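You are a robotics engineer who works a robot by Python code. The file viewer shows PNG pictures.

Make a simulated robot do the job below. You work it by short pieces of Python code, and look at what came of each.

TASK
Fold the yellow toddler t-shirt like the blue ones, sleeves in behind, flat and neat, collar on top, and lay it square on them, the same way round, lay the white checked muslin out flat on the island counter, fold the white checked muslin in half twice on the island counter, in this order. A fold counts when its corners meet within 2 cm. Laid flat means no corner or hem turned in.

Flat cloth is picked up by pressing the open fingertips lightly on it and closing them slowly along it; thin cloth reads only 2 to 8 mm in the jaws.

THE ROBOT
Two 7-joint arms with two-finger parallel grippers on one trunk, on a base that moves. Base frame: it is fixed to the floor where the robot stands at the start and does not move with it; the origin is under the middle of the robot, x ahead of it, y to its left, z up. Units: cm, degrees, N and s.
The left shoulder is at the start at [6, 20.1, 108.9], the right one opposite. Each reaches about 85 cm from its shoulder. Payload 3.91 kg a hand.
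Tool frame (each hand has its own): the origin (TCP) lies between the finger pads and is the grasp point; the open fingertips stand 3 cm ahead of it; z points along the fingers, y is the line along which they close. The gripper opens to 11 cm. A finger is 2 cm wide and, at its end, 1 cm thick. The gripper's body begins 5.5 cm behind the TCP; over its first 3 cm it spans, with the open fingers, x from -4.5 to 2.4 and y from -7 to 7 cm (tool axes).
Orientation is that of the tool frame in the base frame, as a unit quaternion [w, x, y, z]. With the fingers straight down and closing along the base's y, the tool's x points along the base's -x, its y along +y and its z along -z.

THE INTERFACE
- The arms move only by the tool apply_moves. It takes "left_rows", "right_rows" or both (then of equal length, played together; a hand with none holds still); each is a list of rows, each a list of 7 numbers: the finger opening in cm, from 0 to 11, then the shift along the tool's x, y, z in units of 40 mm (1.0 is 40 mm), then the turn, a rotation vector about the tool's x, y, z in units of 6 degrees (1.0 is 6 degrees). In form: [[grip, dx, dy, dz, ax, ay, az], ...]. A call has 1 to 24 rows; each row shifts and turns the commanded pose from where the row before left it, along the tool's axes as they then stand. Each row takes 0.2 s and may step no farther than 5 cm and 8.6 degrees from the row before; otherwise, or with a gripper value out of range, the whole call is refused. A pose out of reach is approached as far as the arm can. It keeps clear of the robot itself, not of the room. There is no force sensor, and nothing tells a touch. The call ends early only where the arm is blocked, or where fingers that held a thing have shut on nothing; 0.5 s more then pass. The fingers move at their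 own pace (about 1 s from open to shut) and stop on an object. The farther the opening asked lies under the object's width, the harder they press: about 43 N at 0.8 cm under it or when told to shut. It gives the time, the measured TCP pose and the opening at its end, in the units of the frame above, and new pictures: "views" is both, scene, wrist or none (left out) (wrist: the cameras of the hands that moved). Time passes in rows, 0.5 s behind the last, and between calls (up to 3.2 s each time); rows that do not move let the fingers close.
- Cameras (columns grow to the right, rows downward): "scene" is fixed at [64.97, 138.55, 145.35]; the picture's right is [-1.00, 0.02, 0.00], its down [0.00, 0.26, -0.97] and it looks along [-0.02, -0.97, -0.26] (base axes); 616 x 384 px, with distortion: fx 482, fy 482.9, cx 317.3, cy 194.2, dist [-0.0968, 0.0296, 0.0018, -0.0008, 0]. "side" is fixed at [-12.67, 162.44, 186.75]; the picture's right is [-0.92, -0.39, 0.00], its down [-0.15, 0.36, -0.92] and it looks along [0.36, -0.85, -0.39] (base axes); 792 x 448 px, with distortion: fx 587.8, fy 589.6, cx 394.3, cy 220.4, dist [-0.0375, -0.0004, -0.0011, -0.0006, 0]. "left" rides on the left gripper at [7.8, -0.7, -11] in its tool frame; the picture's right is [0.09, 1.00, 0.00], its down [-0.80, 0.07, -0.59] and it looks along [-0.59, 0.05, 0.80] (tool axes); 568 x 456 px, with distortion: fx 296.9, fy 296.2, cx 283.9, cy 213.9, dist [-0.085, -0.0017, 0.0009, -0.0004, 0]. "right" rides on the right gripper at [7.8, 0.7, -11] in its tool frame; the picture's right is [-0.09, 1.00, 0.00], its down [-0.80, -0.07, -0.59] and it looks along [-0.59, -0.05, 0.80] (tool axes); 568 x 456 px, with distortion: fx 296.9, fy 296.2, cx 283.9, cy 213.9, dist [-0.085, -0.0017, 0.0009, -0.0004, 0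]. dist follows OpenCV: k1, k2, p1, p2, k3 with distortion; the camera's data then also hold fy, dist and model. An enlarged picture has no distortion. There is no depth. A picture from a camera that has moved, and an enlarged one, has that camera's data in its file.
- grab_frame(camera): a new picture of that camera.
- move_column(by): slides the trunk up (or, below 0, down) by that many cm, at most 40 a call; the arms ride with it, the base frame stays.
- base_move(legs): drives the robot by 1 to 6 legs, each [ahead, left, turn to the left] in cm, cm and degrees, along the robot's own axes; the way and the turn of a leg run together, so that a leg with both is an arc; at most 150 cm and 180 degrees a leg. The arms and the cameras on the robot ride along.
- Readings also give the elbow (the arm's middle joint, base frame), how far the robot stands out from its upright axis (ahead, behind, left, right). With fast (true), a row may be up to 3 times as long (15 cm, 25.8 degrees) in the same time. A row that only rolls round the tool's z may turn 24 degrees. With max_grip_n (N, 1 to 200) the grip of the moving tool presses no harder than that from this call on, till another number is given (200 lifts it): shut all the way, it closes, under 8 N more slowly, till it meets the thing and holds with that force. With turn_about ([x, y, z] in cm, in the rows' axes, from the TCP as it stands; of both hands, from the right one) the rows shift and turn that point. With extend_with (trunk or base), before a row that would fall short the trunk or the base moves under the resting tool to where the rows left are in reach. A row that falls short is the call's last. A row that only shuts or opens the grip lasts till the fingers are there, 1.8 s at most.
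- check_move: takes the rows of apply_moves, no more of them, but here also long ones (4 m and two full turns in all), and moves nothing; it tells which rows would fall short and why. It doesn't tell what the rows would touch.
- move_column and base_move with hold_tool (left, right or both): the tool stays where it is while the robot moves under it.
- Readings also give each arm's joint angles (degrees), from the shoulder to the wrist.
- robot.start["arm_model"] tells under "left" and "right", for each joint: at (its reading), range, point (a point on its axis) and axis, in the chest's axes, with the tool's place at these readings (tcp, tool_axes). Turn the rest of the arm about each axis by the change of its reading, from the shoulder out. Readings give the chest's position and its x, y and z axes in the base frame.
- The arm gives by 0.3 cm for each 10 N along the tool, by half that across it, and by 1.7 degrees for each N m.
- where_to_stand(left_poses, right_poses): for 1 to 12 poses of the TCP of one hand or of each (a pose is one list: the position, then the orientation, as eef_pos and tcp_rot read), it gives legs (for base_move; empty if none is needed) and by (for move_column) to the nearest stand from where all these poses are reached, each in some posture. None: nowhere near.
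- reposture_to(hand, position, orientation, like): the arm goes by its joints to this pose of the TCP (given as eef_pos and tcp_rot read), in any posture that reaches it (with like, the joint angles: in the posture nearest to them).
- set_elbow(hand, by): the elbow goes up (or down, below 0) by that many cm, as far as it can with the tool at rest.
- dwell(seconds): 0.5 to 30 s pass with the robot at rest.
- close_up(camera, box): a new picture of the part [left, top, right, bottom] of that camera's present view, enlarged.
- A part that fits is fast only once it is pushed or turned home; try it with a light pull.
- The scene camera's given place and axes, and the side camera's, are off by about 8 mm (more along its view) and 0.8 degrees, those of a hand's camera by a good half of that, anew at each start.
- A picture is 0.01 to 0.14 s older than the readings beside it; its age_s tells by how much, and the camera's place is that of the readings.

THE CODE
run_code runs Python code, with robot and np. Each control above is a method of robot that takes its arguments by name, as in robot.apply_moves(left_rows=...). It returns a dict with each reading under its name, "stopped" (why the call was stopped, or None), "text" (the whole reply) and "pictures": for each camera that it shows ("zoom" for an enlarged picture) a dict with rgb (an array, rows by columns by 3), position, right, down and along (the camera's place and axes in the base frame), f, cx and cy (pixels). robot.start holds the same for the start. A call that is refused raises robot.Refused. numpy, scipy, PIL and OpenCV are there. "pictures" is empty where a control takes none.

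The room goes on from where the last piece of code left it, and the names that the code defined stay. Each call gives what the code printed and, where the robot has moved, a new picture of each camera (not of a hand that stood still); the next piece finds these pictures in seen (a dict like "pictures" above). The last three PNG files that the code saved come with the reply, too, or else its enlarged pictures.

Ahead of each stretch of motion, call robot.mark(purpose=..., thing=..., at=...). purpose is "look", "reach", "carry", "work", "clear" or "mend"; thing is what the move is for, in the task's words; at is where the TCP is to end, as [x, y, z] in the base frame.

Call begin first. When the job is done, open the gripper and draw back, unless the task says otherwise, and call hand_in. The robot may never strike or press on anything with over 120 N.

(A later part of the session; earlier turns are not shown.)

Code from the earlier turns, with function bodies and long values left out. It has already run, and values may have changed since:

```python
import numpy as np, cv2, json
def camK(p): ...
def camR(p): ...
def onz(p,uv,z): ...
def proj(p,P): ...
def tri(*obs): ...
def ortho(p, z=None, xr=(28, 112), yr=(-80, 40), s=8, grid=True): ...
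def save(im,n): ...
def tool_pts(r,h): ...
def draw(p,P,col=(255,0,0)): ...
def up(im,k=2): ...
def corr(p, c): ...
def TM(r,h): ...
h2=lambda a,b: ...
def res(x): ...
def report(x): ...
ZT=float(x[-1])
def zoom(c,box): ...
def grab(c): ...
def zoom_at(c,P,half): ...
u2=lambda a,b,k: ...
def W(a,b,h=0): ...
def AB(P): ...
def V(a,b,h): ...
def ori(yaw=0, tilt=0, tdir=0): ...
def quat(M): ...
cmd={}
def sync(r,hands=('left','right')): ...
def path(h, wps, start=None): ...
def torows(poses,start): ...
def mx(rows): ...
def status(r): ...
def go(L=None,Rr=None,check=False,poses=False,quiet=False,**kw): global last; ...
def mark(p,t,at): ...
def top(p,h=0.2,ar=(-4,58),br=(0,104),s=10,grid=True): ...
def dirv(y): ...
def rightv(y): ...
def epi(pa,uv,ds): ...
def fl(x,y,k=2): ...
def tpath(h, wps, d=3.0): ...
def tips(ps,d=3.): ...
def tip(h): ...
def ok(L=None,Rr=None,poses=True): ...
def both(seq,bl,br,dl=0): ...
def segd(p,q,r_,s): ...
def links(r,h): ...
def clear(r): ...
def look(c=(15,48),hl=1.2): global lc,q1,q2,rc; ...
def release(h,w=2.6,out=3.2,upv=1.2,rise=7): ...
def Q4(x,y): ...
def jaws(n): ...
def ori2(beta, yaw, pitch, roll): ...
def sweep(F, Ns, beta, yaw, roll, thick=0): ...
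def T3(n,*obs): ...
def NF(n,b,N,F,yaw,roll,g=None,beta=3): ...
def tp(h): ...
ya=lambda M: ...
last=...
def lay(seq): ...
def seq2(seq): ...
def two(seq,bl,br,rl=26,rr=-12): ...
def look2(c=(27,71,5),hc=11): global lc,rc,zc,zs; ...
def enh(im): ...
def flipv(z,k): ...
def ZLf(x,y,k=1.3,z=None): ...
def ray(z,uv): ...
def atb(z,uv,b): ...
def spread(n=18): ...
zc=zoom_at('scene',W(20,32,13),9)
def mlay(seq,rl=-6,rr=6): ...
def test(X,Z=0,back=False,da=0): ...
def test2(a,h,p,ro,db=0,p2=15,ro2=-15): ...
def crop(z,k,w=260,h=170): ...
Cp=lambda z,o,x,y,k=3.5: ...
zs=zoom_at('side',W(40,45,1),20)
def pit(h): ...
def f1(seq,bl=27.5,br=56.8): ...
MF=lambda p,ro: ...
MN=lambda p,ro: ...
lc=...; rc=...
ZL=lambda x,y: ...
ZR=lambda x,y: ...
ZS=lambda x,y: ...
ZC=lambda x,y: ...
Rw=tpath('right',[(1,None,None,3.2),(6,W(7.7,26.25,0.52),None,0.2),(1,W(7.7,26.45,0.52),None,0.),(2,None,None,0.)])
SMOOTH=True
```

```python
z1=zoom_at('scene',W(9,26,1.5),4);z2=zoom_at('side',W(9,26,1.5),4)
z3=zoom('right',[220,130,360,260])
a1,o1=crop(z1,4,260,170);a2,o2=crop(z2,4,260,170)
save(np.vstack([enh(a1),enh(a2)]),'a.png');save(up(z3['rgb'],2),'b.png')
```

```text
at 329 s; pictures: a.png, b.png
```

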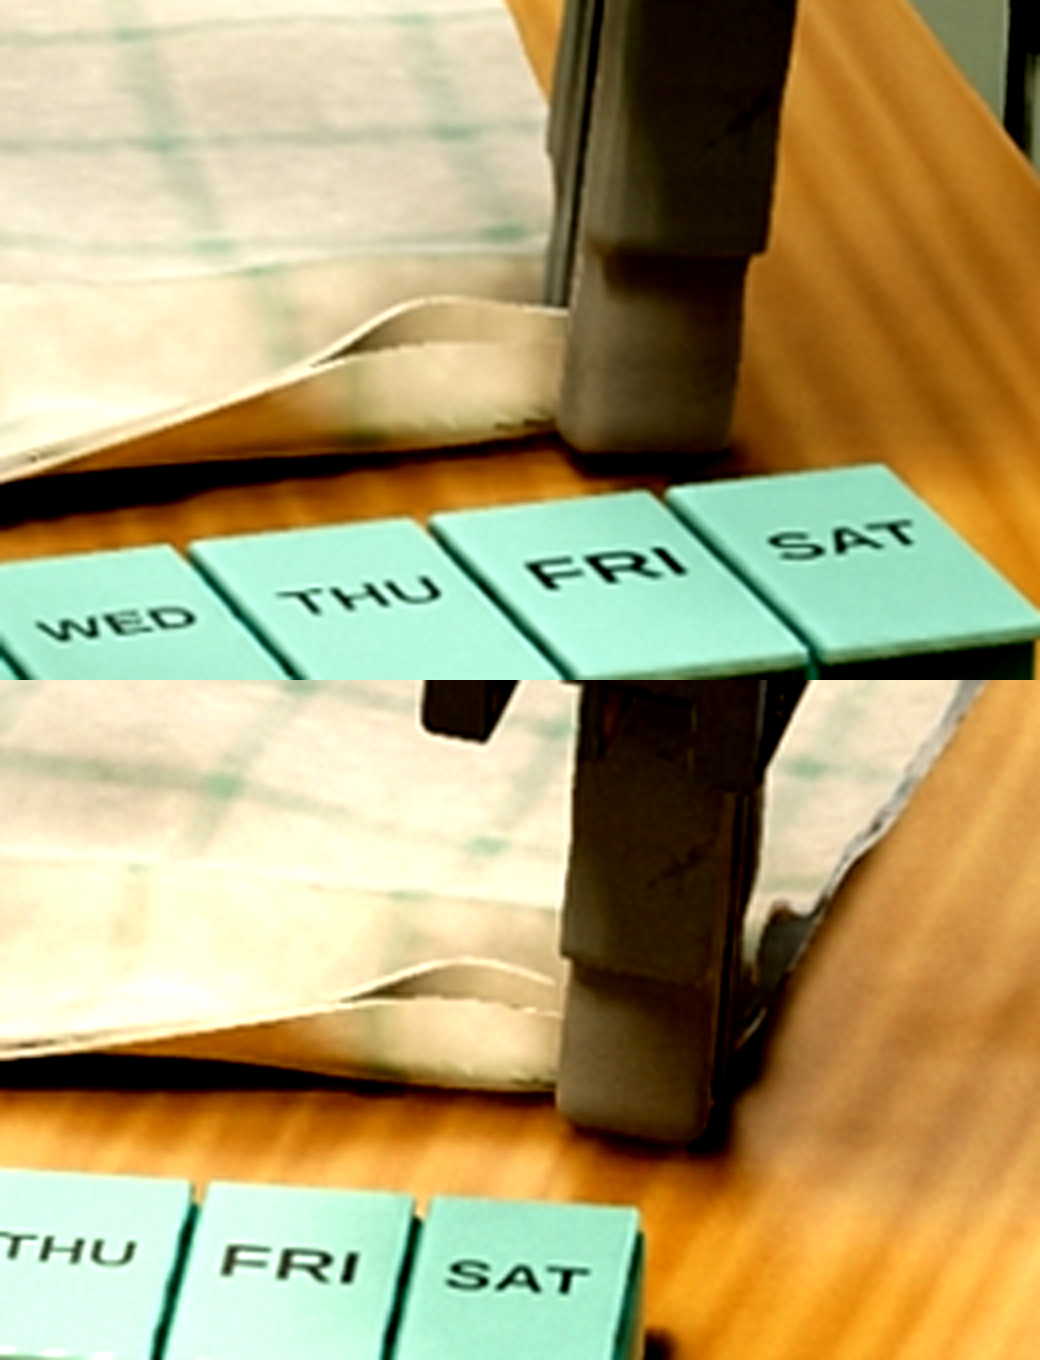

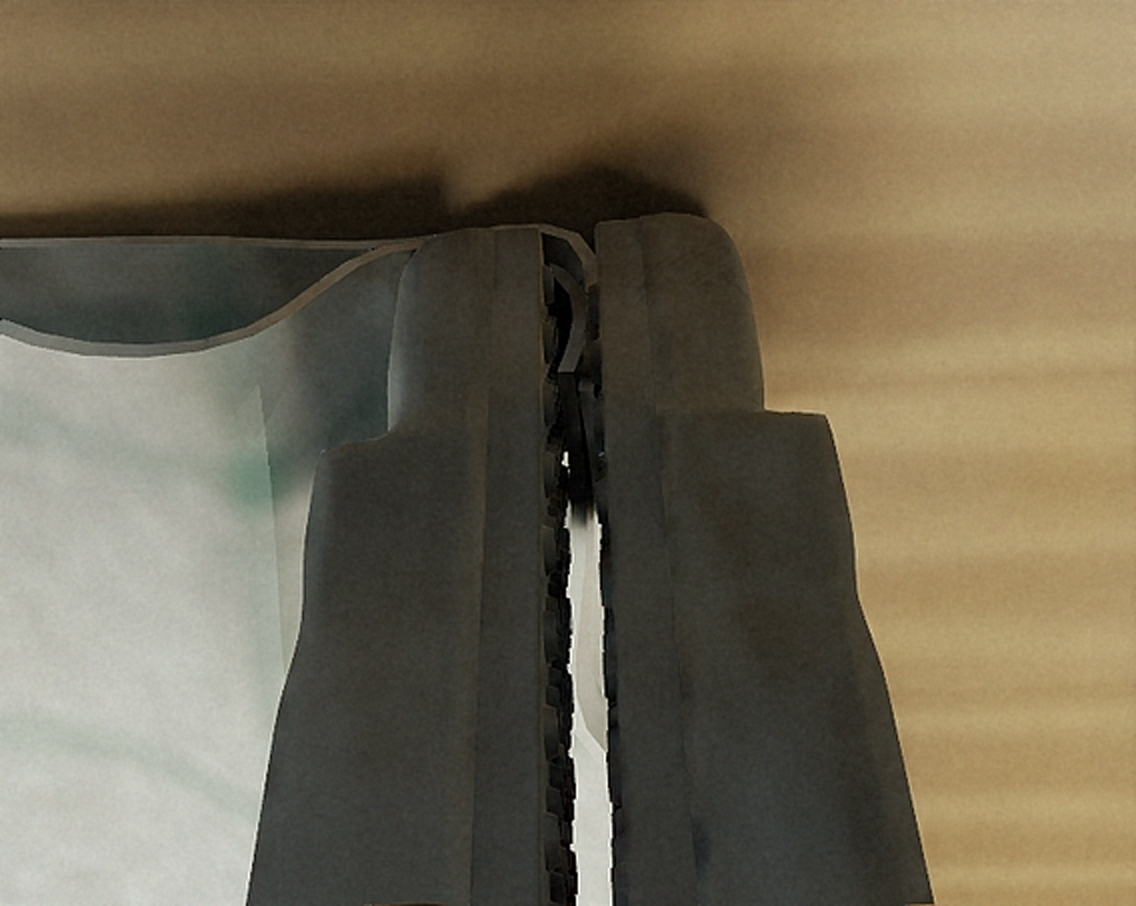

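```python
print(clear(last))
Rw=tpath('right',[(2,W(7.8,26.55,1.7),MN(7,2),0.),(3,W(8.15,27.2,4.0),MN(13,2),0.)])
L=tpath('left',[(5,W(20.8,25.6,4.2),MF(-7,3),4.2)])
if ok(L,Rw):
    mark('work','white checked muslin',W(7.5,27.1,6.9))
    r=go(L,Rw,poses=True);print(clear(r))
    look2((16,26,2),8)
    save(up(lc['rgb'],2),'b.png')
```

```text
(np.float64(15.0), (np.int64(1), np.int64(1)))
left 5 rows, max step (0.41, 0.2)
right 5 rows, max step (0.99, 2.0)
every row is in reach
left ab [21.17 25.48  7.28] err [0.   0.04 0.11] ang 0.3 w 4.25 q [20, 45, 34, 92, -43, 67, -147] elb [ 1.  8. 42.]
right ab [ 7.36 27.1   6.74] err [-0.12  0.01 -0.18] ang 0.2 w 0.27 q [-51, 58, 9, 92, -42, 50, 87] elb [-4. 50. 47.]
t 330.5 stopped None chest z 110.86
(np.float64(15.9), (np.int64(2), np.int64(2)))
at 331 s; pictures: scene, right, left, side, a.png, b.png
```

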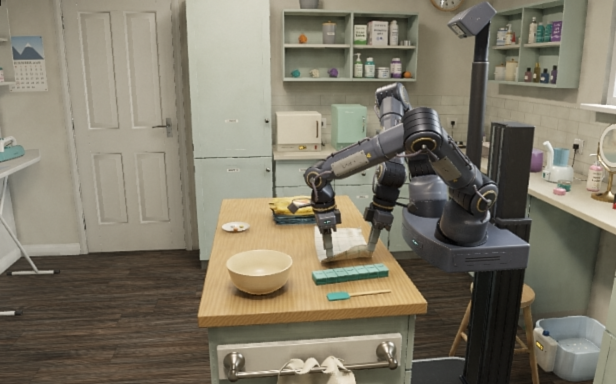

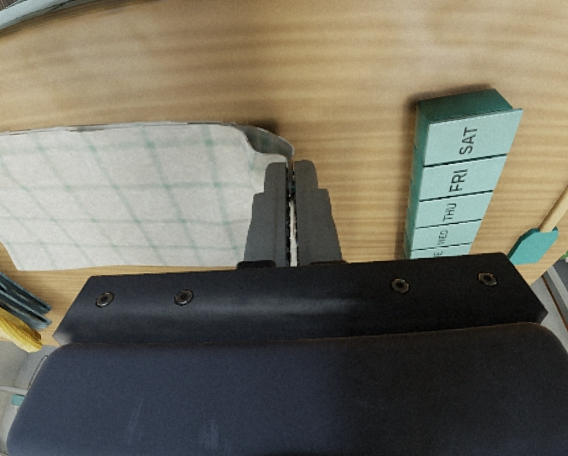

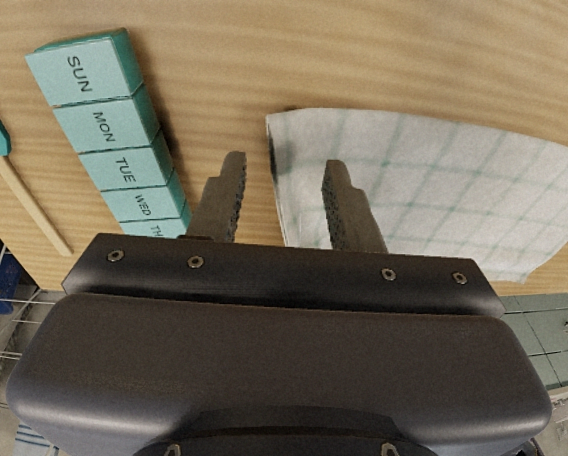

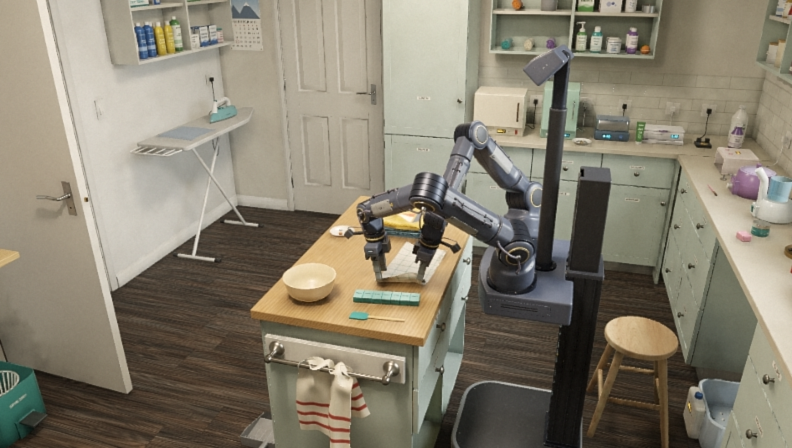

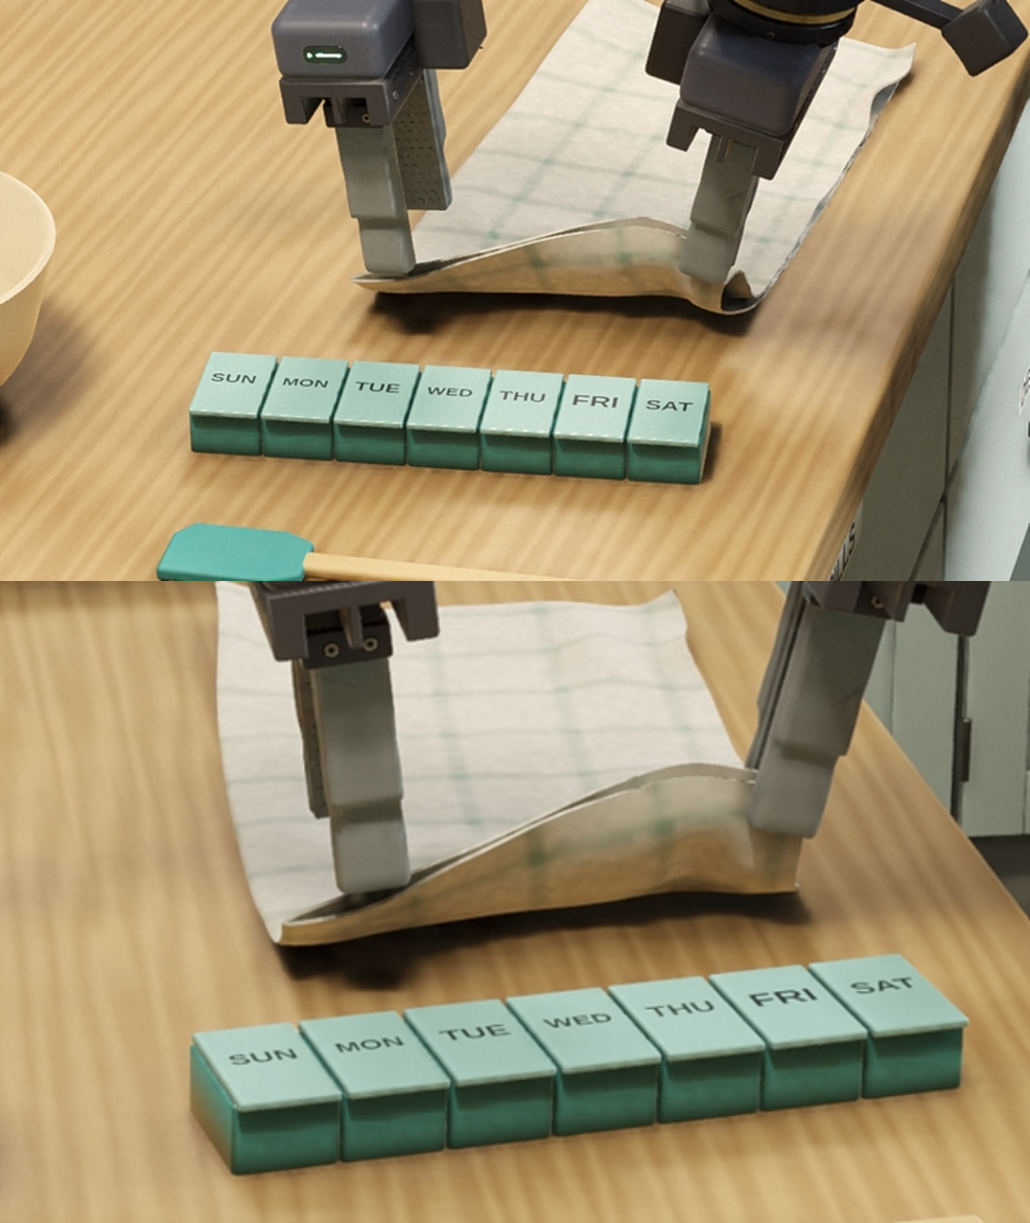

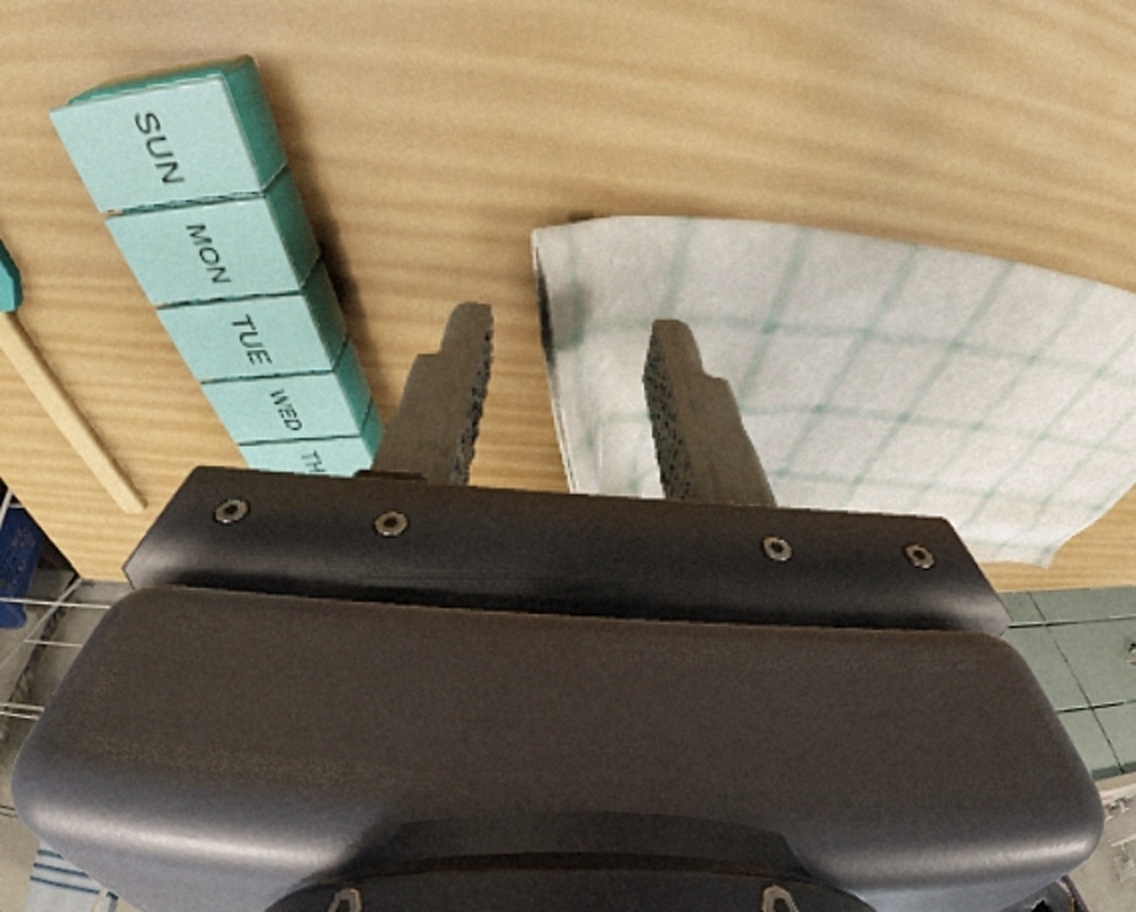

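```python
ks=1030/616
S_=lambda x,y:(zs,u2(x,y,1.3));C_=lambda x,y:(zc,u2(x,y-582,ks));L_=lambda x,y:(lc,u2(x,y,2))
T3('F',S_(354,278),C_(279,929),L_(533,232))
T3('F s+l',S_(354,278),L_(533,232));T3('F c+l',C_(279,929),L_(533,232))
# calibration on the left outer fingertip
for nm,p,k,dy in(('side',zs,1.3,0),('scene',zc,ks,582)):
    pL,ML=TM(last,'left')
    for sx in(-1,1):
        P=pL+ML@np.array([sx*1.0,-3.1,3.0]);print(nm,AB(P),(proj(p,P)[0]+.5)*k+[0,dy])
# hem points: left-camera ray x scene hem curve
hemC=np.array([(279,929),(320,912),(400,887),(450,866),(520,835),(580,806),(640,790)],float)
for uv in [(535,260),(541,320),(550,380),(560,440),(568,490)]:
    best=None
    for i in range(len(hemC)-1):
        for t in np.linspace(0,1,20):
            q=hemC[i]*(1-t)+hemC[i+1]*t;X,e=tri(L_(*uv),C_(*q));e=np.max(e)
            if best is None or e<best[0]:best=(e,AB(X))
    print(uv,best)
```

```text
F [23.11 24.65  2.25] [0.11, 0.15, 0.07]
F s+l [23.04 24.64  2.32] [0.04, 0.04]
F c+l [23.15 24.61  2.23] [0.1, 0.1]
side [19.8  22.54  4.27] [410.00366635 272.05139942]
side [21.79 22.55  4.02] [365.50792504 270.85777459]
scene [19.8  22.54  4.27] [409.51335485 883.95297435]
scene [21.79 22.55  4.02] [340.3862024 895.1156047]
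(535, 260) (np.float64(0.0), array([22.34, 24.71,  2.49]))
(541, 320) (np.float64(0.0), array([20.64, 24.98,  2.88]))
(550, 380) (np.float64(0.01), array([18.75, 25.37,  3.33]))
(560, 440) (np.float64(0.0), array([16.74, 25.83,  3.94]))
(568, 490) (np.float64(0.02), array([14.96, 26.23,  4.55]))
at 331 s; pictures: none, as the robot has not moved
```

```python
L=tpath('left',[(2,W(21.5,24.6,3.2),MF(-7,1),3.6),(3,W(21.6,24.4,0.95),MF(-7,0),3.6)])
if ok(L):
    mark('reach','white checked muslin',W(22,26.1,4))
    r=go(L,poses=True);print(clear(r),tip('left'))
    look2((18,26,2),6)
    save(up(lc['rgb'],2),'b.png')
```

```text
left 5 rows, max step (0.95, 1.0)
every row is in reach
left ab [21.94 24.36  4.02] err [-0.02 -0.04  0.09] ang 0.4 w 3.54 q [20, 48, 31, 90, -47, 65, -146] elb [ 2.  9. 40.]
right ab [ 7.37 27.1   6.73] err [-0.11  0.01 -0.19] ang 0.3 w 0.27 q [-51, 58, 9, 92, -42, 50, 87] elb [-3. 50. 47.]
t 332.1 stopped None chest z 110.86
(np.float64(15.7), (np.int64(1), np.int64(1))) [21.58 24.38  1.04]
at 332 s; pictures: scene, left, side, a.png, b.png
```

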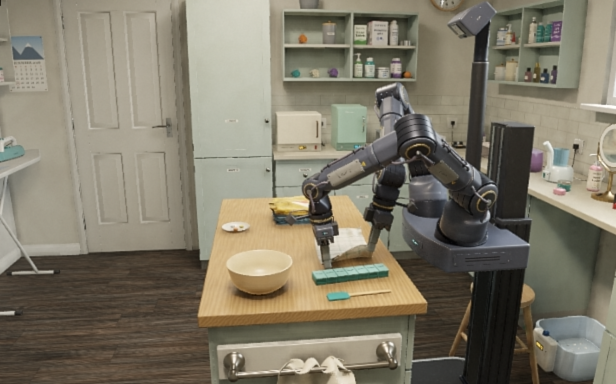

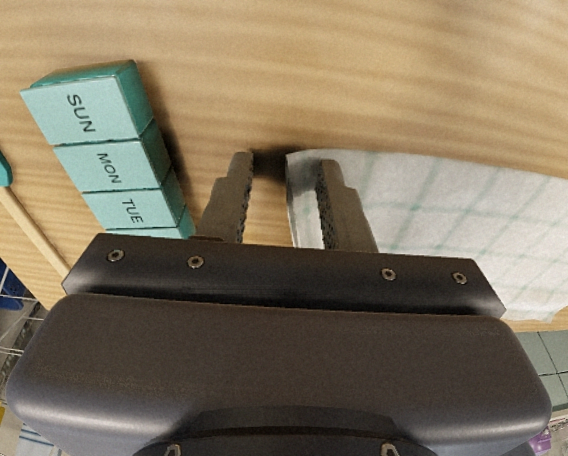

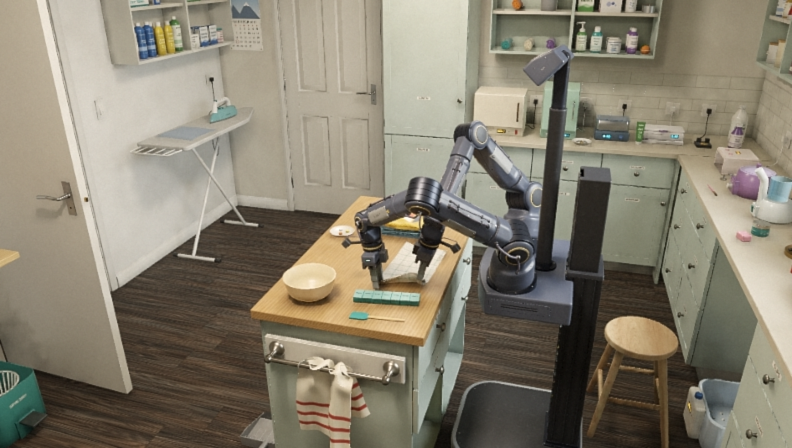

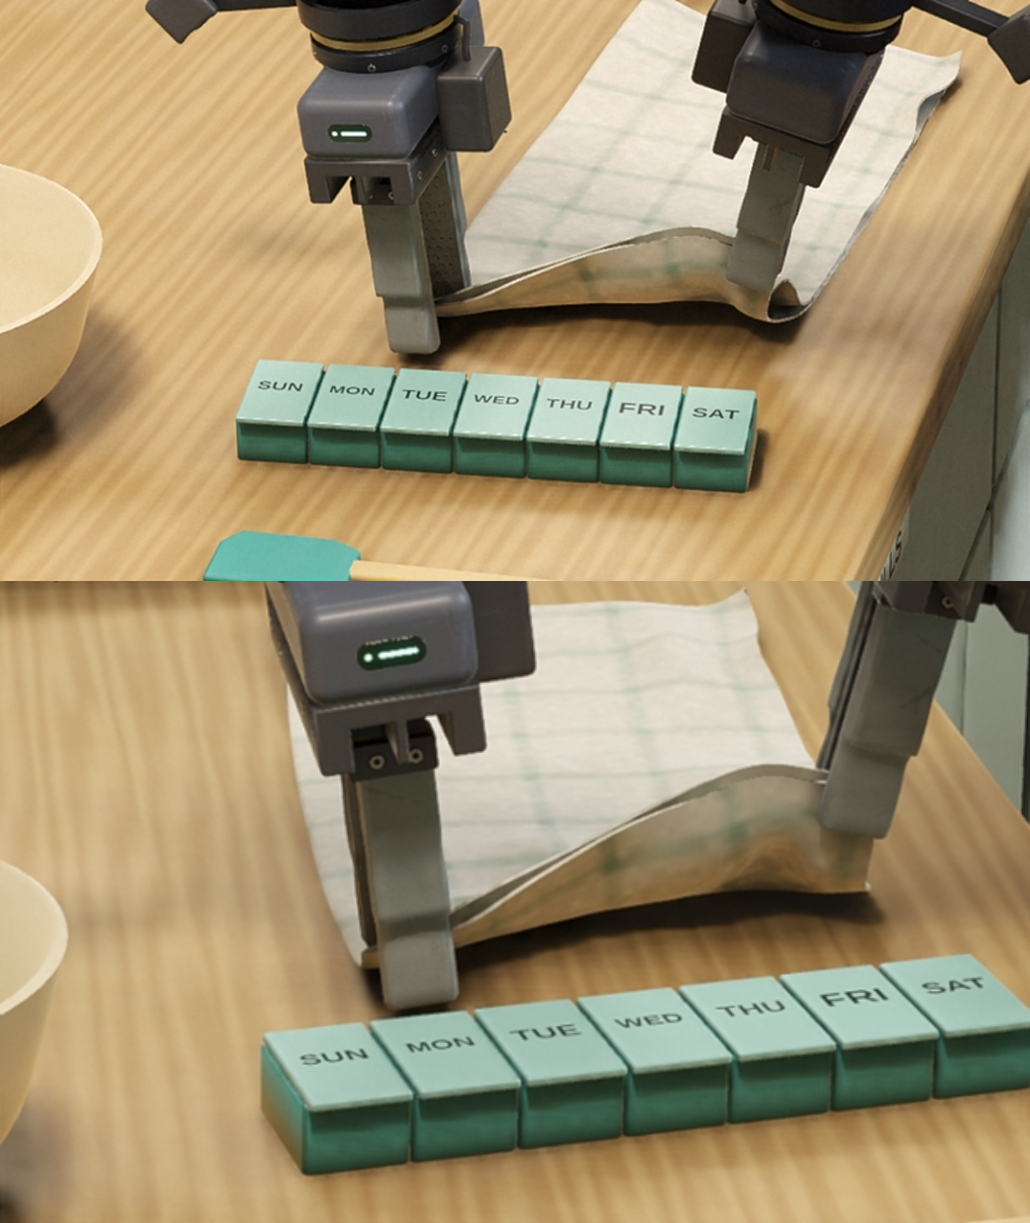

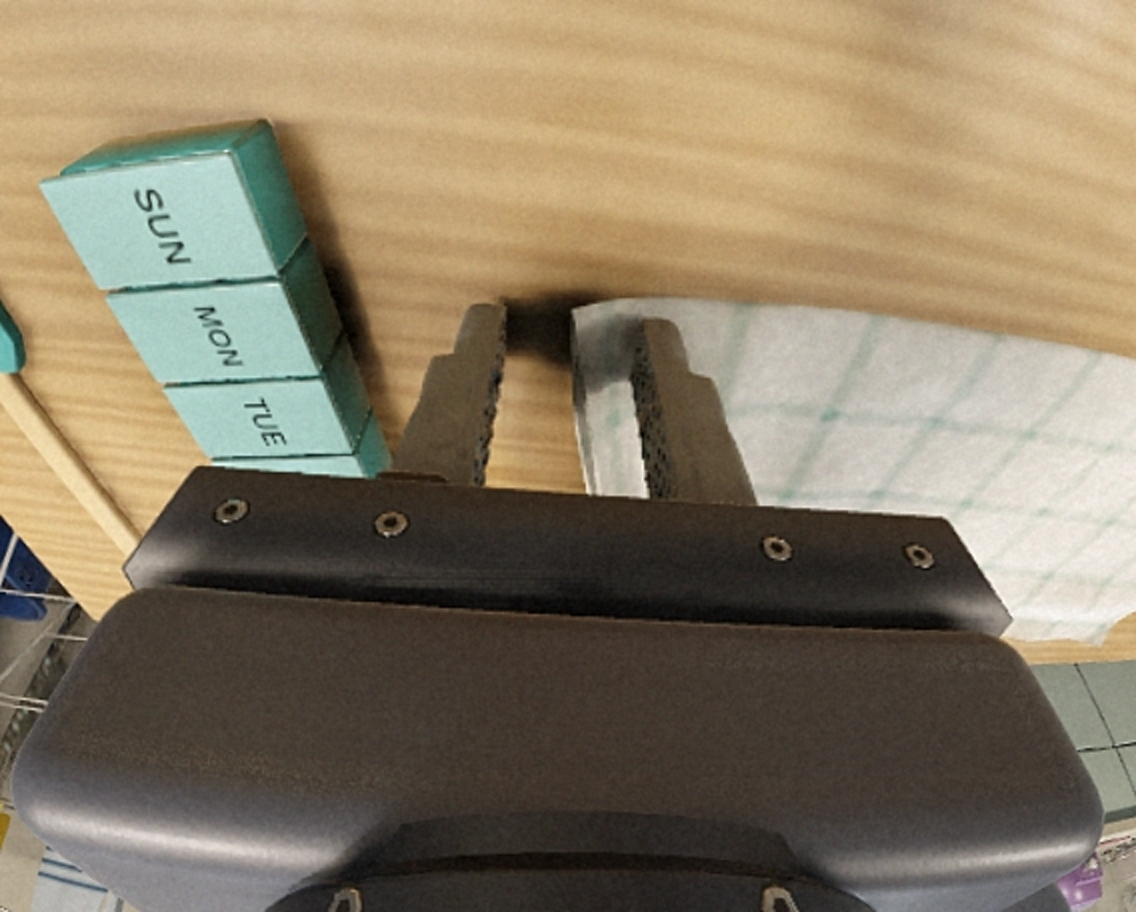

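```python
Rw=tpath('right',[(4,W(8.7,28.5,5.3),MN(14,3),0.),(5,None,None,0.)])
SMOOTH=False
cmd['left'][2]=3.54
L=tpath('left',[(1,None,None,3.1),(5,W(21.6,25.8,0.9),None,0.4),(1,W(21.6,26.05,0.9),None,0.),(2,None,None,0.)])
SMOOTH=True
if ok(L,Rw):
    mark('reach','white checked muslin',W(22,26.05,3.9))
    r=go(L,Rw,poses=True);print(clear(r),tip('left'),tip('right'))
    look2((18,27,2),6)
    z3=zoom('left',[220,120,360,250]);save(up(z3['rgb'],1.6),'b.png')
```

```text
left 9 rows, max step (0.28, 0.0)
right 9 rows, max step (0.64, 0.35)
every row is in reach
left ab [21.97 26.03  3.95] err [ 0.01 -0.02  0.07] ang 0.3 w 0.24 q [18, 50, 31, 90, -47, 66, -144] elb [ 3.  9. 40.]
right ab [ 7.89 28.32  7.99] err [-0.08 -0.02 -0.22] ang 0.3 w 0.27 q [-51, 56, 9, 93, -42, 52, 86] elb [-4. 51. 47.]
t 334.0 stopped None chest z 110.86
(np.float64(15.1), (np.int64(1), np.int64(1))) [21.59 26.03  0.98] [ 8.62 28.49  5.09]
at 334 s; pictures: scene, right, left, side, a.png, b.png
```

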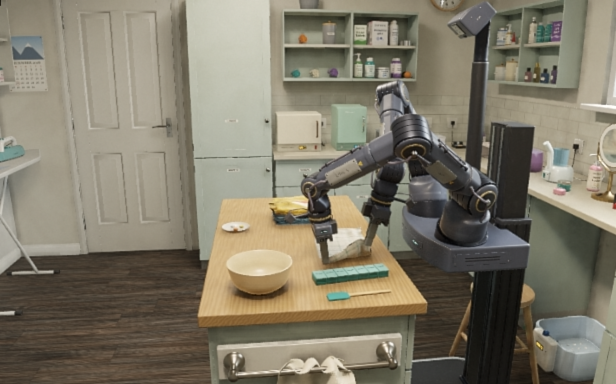

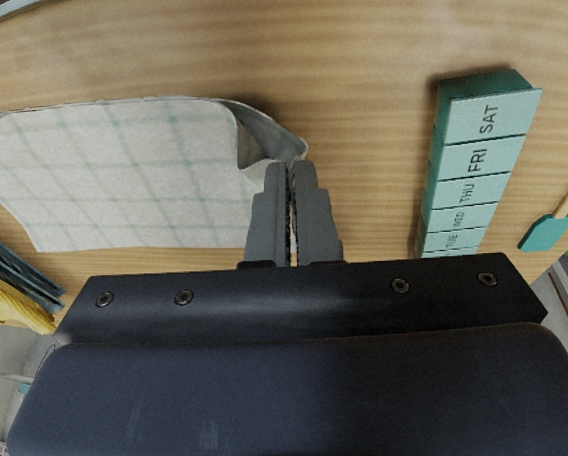

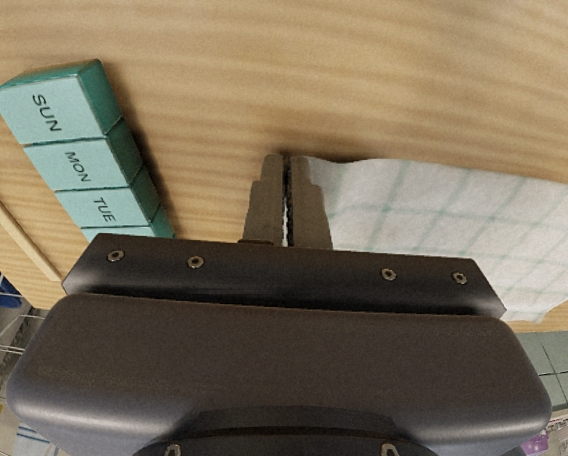

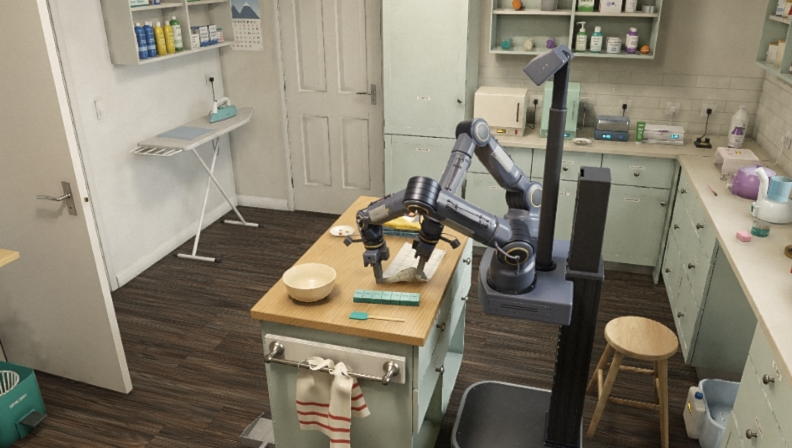

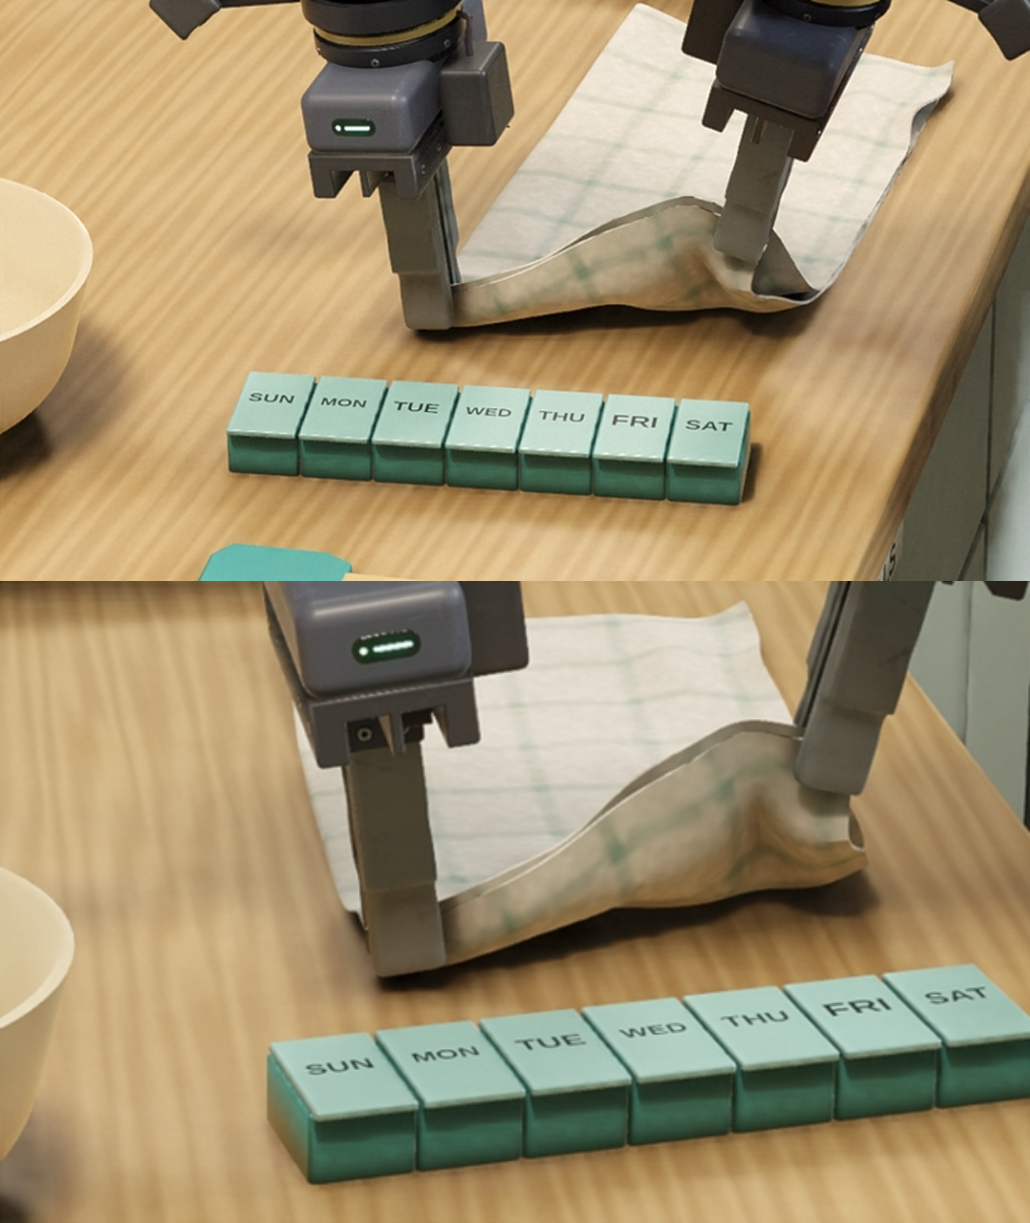

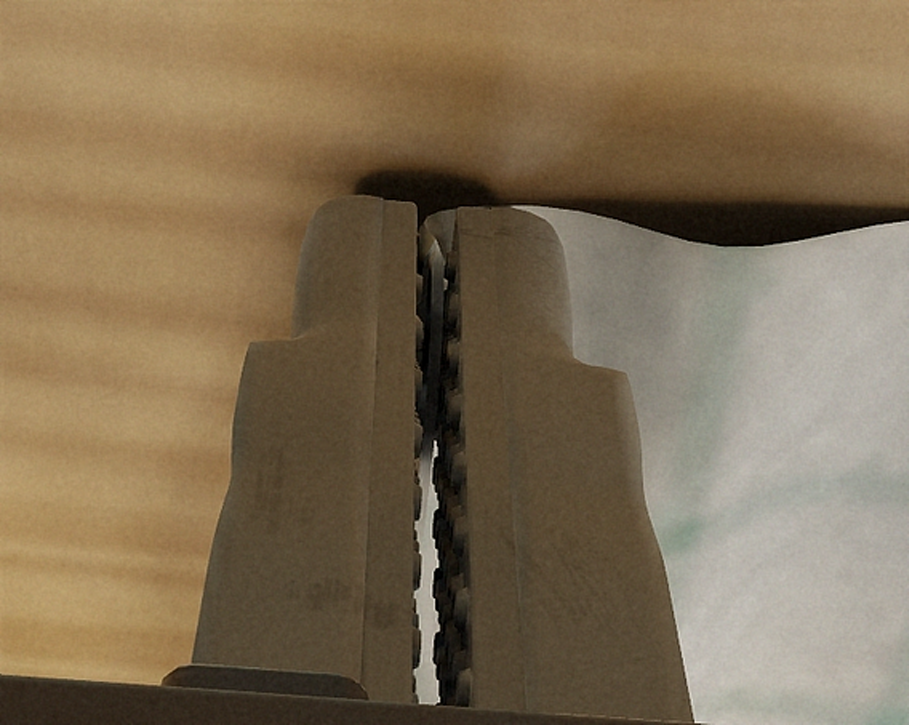

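```python
z1=zoom_at('side',W(15,56,0.5),8);z2=zoom_at('scene',W(15,56,0.5),8)
zr=zoom('right',[0,80,220,280]);zl=zoom('left',[400,150,568,340])
save(np.vstack([up(z1['rgb'],1.3),cv2.resize(z2['rgb'],(1030,642))]),'a.png')
save(up(zr['rgb'],1.8),'b.png');save(up(zl['rgb'],1.8),'c.png');print(zr['rgb'].shape,zl['rgb'].shape)
```

```text
(453, 568, 3) (453, 568, 3)
at 334 s; pictures: a.png, b.png, c.png
```

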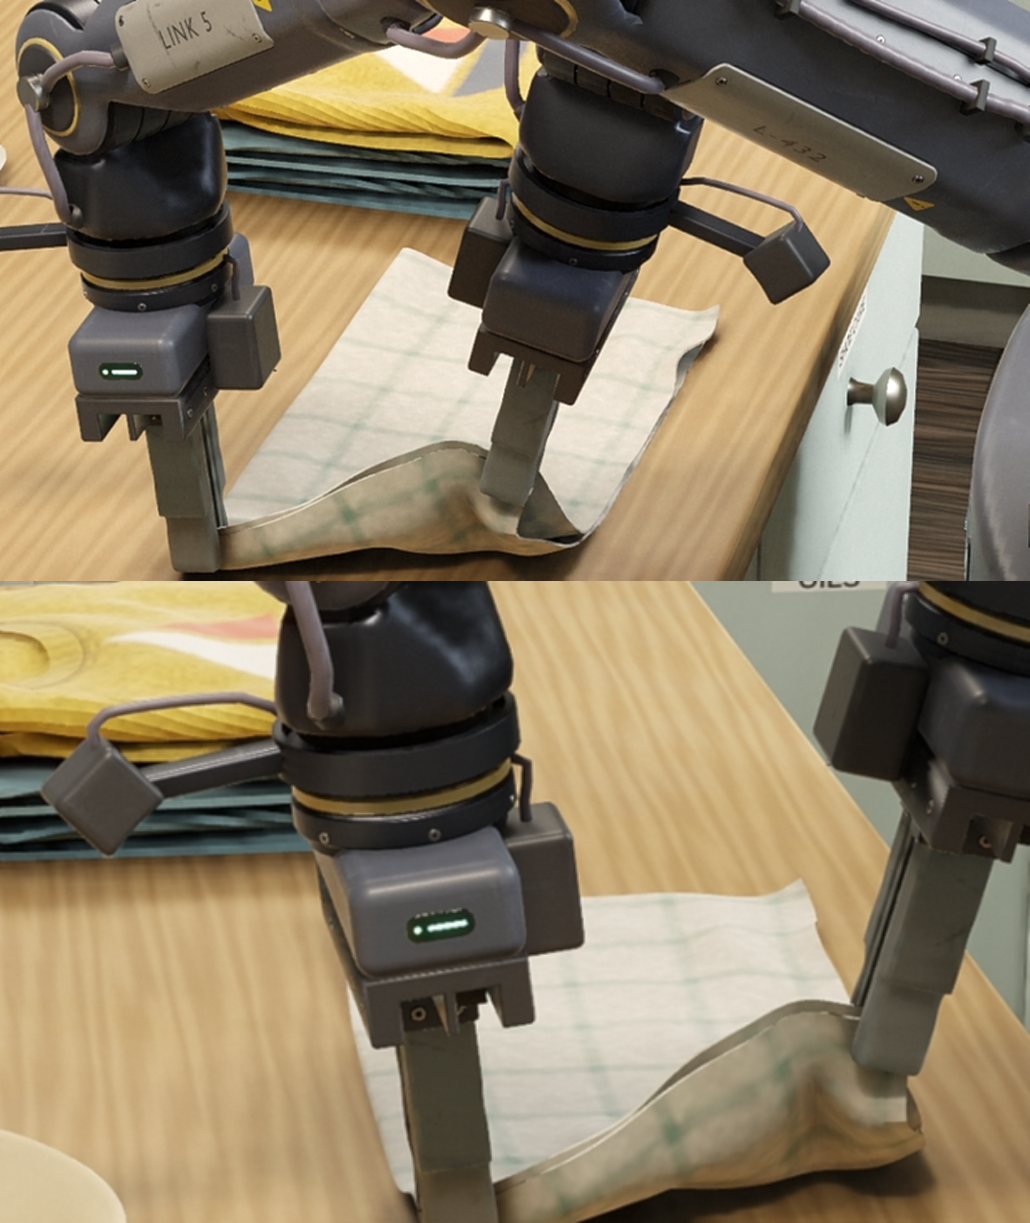

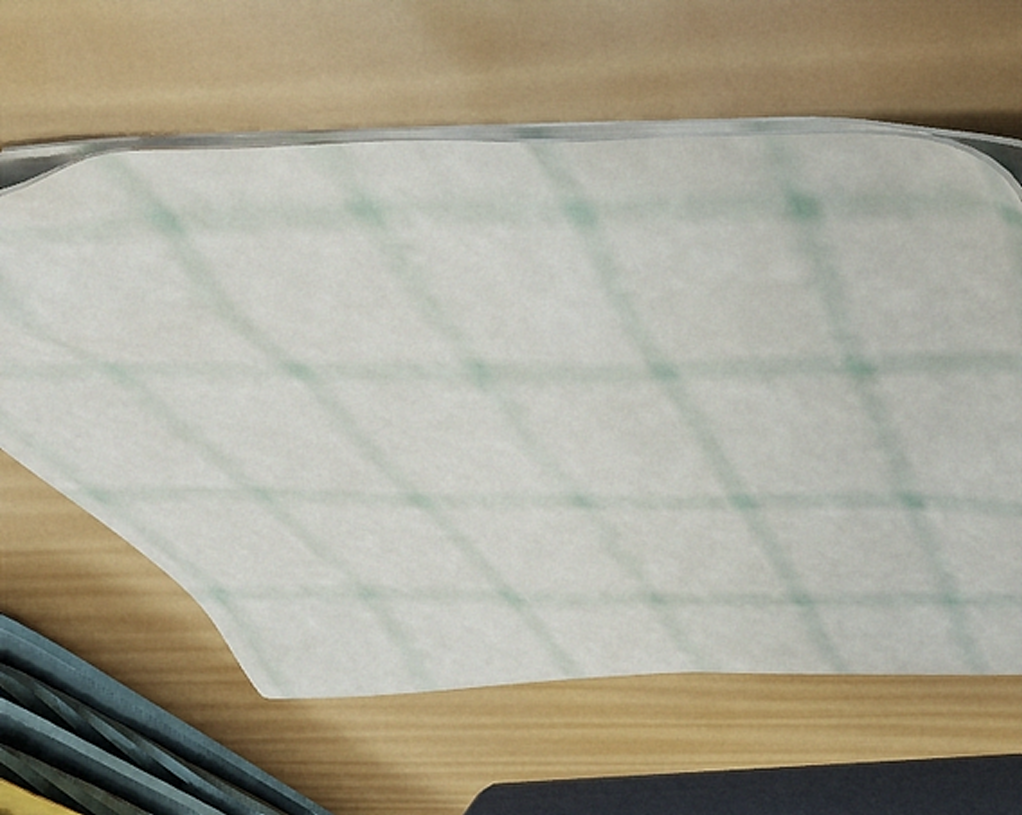

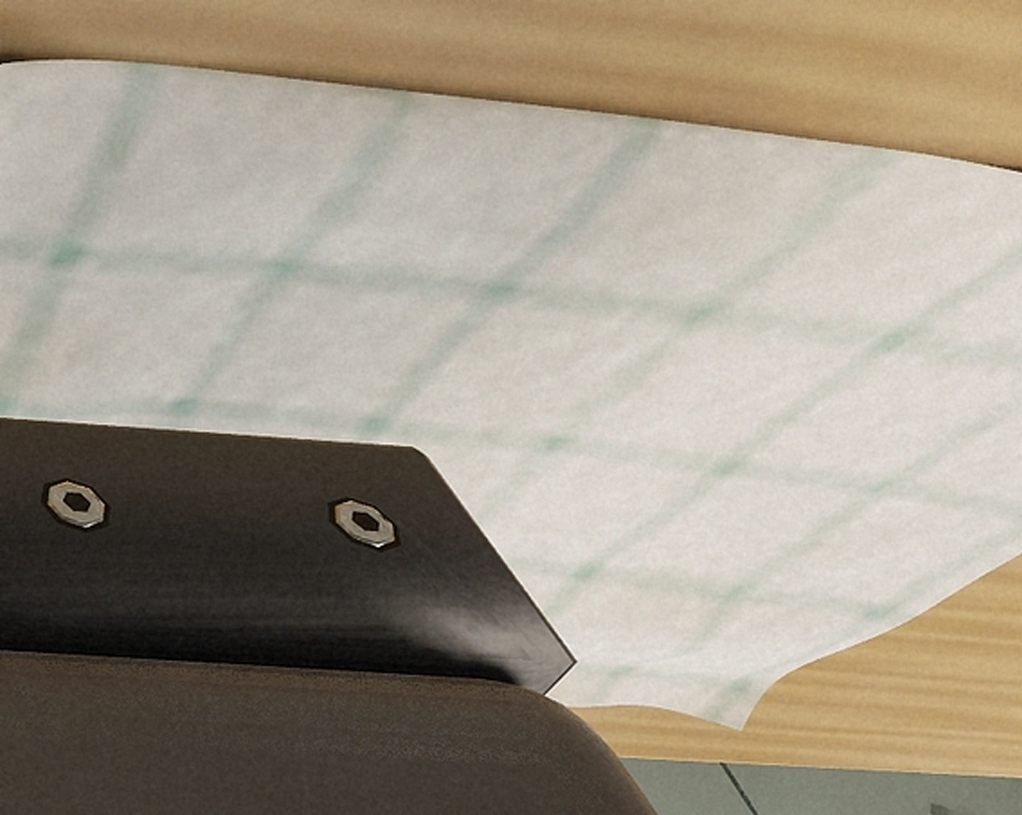

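```python
S_=lambda x,y:(z1,u2(x,y,1.3));C_=lambda x,y:(z2,u2(x,y-582,ks));L_=lambda x,y:(zl,u2(x,y,1.8));R_=lambda x,y:(zr,u2(x,y,1.8))
T3('G far right',S_(404,248),R_(265,697))
T3('Q near right',S_(718,306),C_(802,878),L_(741,729))
for n,(x,y) in dict(x1=(800,205),x2=(578,212),x3=(362,207),x4=(165,218),y1=(855,363),y2=(660,371),y3=(480,373),y4=(297,372),y5=(117,371),w5=(262,493),w6=(97,493),v6=(220,596),h1=(0,447),h2=(180,583),f1=(700,672),f2=(1000,675),n1=(300,137),n2=(700,120)).items():
    print(n,AB(onz(zr,u2(x,y,1.8),ZT+.4)))
for n,(x,y) in dict(h1=(1020,555),h2=(885,630),h3=(790,672),f1=(400,90),f2=(860,150)).items():
    print('L',n,AB(onz(zl,u2(x,y,1.8),ZT+.4)))
```

```text
G far right [21.23 57.43  1.37] [0.07, 0.07]
Q near right [ 5.04 55.54  1.41] [0.1, 0.09, 0.06]
x1 [ 7.44 36.01  0.4 ]
x2 [ 7.29 40.    0.4 ]
x3 [ 6.91 43.83  0.4 ]
x4 [ 6.85 47.63  0.4 ]
y1 [10.95 36.31  0.4 ]
y2 [10.9  40.37  0.4 ]
y3 [10.71 44.15  0.4 ]
y4 [10.43 48.01  0.4 ]
y5 [10.16 51.86  0.4 ]
w5 [13.89 51.78  0.4 ]
w6 [13.66 55.86  0.4 ]
v6 [17.67 56.26  0.4 ]
h1 [12.08 56.71  0.4 ]
h2 [17.08 56.88  0.4 ]
f1 [21.81 44.87  0.4 ]
f2 [22.3  36.25  0.4 ]
n1 [ 5.58 43.93  0.4 ]
n2 [ 5.81 37.03  0.4 ]
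L h1 [12.01 57.49  0.4 ]
L h2 [ 8.56 57.33  0.4 ]
L h3 [ 6.28 56.73  0.4 ]
L f1 [22.67 36.83  0.4 ]
L f2 [22.3  44.51  0.4 ]
at 334 s; pictures: none, as the robot has not moved
```

```python
MF2=lambda p,ro,be=-3:ori2(be,-180,p,ro)
MN2=lambda p,ro,be=-3:ori2(be,0,p,ro)
L=tpath('left',[(4,W(22.0,28.4,5.3),MF2(-7,3,-1),0.),(4,W(21.8,33.8,9.2),MF2(-7,2,-2),0.),(4,W(21.3,41,10.6),MF2(-7,-2),0.),(4,W(20.8,48.3,8.5),MF2(-7,-6),0.),(3,W(20.5,53,5.2),MF2(-7,-9),0.),(3,W(20.3,55.3,3.0),MF2(-7,-10),0.)])
Rw=tpath('right',[(4,W(8.0,29.7,7.0),MN2(12,4,-1),0.),(4,W(7.6,33.6,9.6),MN2(10,2,-2),0.),(4,W(7.1,40.2,10.9),MN2(9,-2),0.),(4,W(6.6,47.3,8.8),MN2(9,-7),0.),(3,W(6.25,51.9,5.5),MN2(9,-12),0.),(3,W(6.05,54.1,3.3),MN2(9,-14),0.)])
d=[np.linalg.norm((a[0]+3*a[1][:,2])-(b[0]+3*b[1][:,2])) for a,b in zip(L,Rw)];print(np.round(d,1))
if ok(L,Rw):
    mark('work','white checked muslin',W(13,55,6))
    r=go(L,Rw,poses=True);print(clear(r),tip('left'),tip('right'))
    look2((14,50,2),10)
    save(up(lc['rgb'],2),'b.png');save(up(rc['rgb'],2),'c.png')
```

```text
[13.9 13.9 14.1 14.2 14.2 14.2 14.2 14.2 14.2 14.2 14.2 14.2 14.2 14.2
 14.2 14.2 14.3 14.3 14.3 14.3 14.3 14.3]
left 22 rows, max step (2.12, 1.06)
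right 22 rows, max step (2.12, 1.67)
every row is in reach
left ab [20.66 55.9   6.1 ] err [0.03 0.06 0.17] ang 0.1 w 0.24 q [-24, 74, 30, 58, -47, 85, -123] elb [ 8. 33. 35.]
right ab [ 5.5  54.86  5.96] err [-0.06  0.06 -0.21] ang 0.5 w 0.27 q [-10, 24, 5, 136, -42, 16, 55] elb [-8. 73. 52.]
t 339.5 stopped None chest z 110.86
(np.float64(16.7), (np.int64(2), np.int64(2))) [20.33 55.37  3.17] [ 6.02 54.17  3.09]
at 340 s; pictures: scene, right, left, side, a.png, b.png, c.png
```

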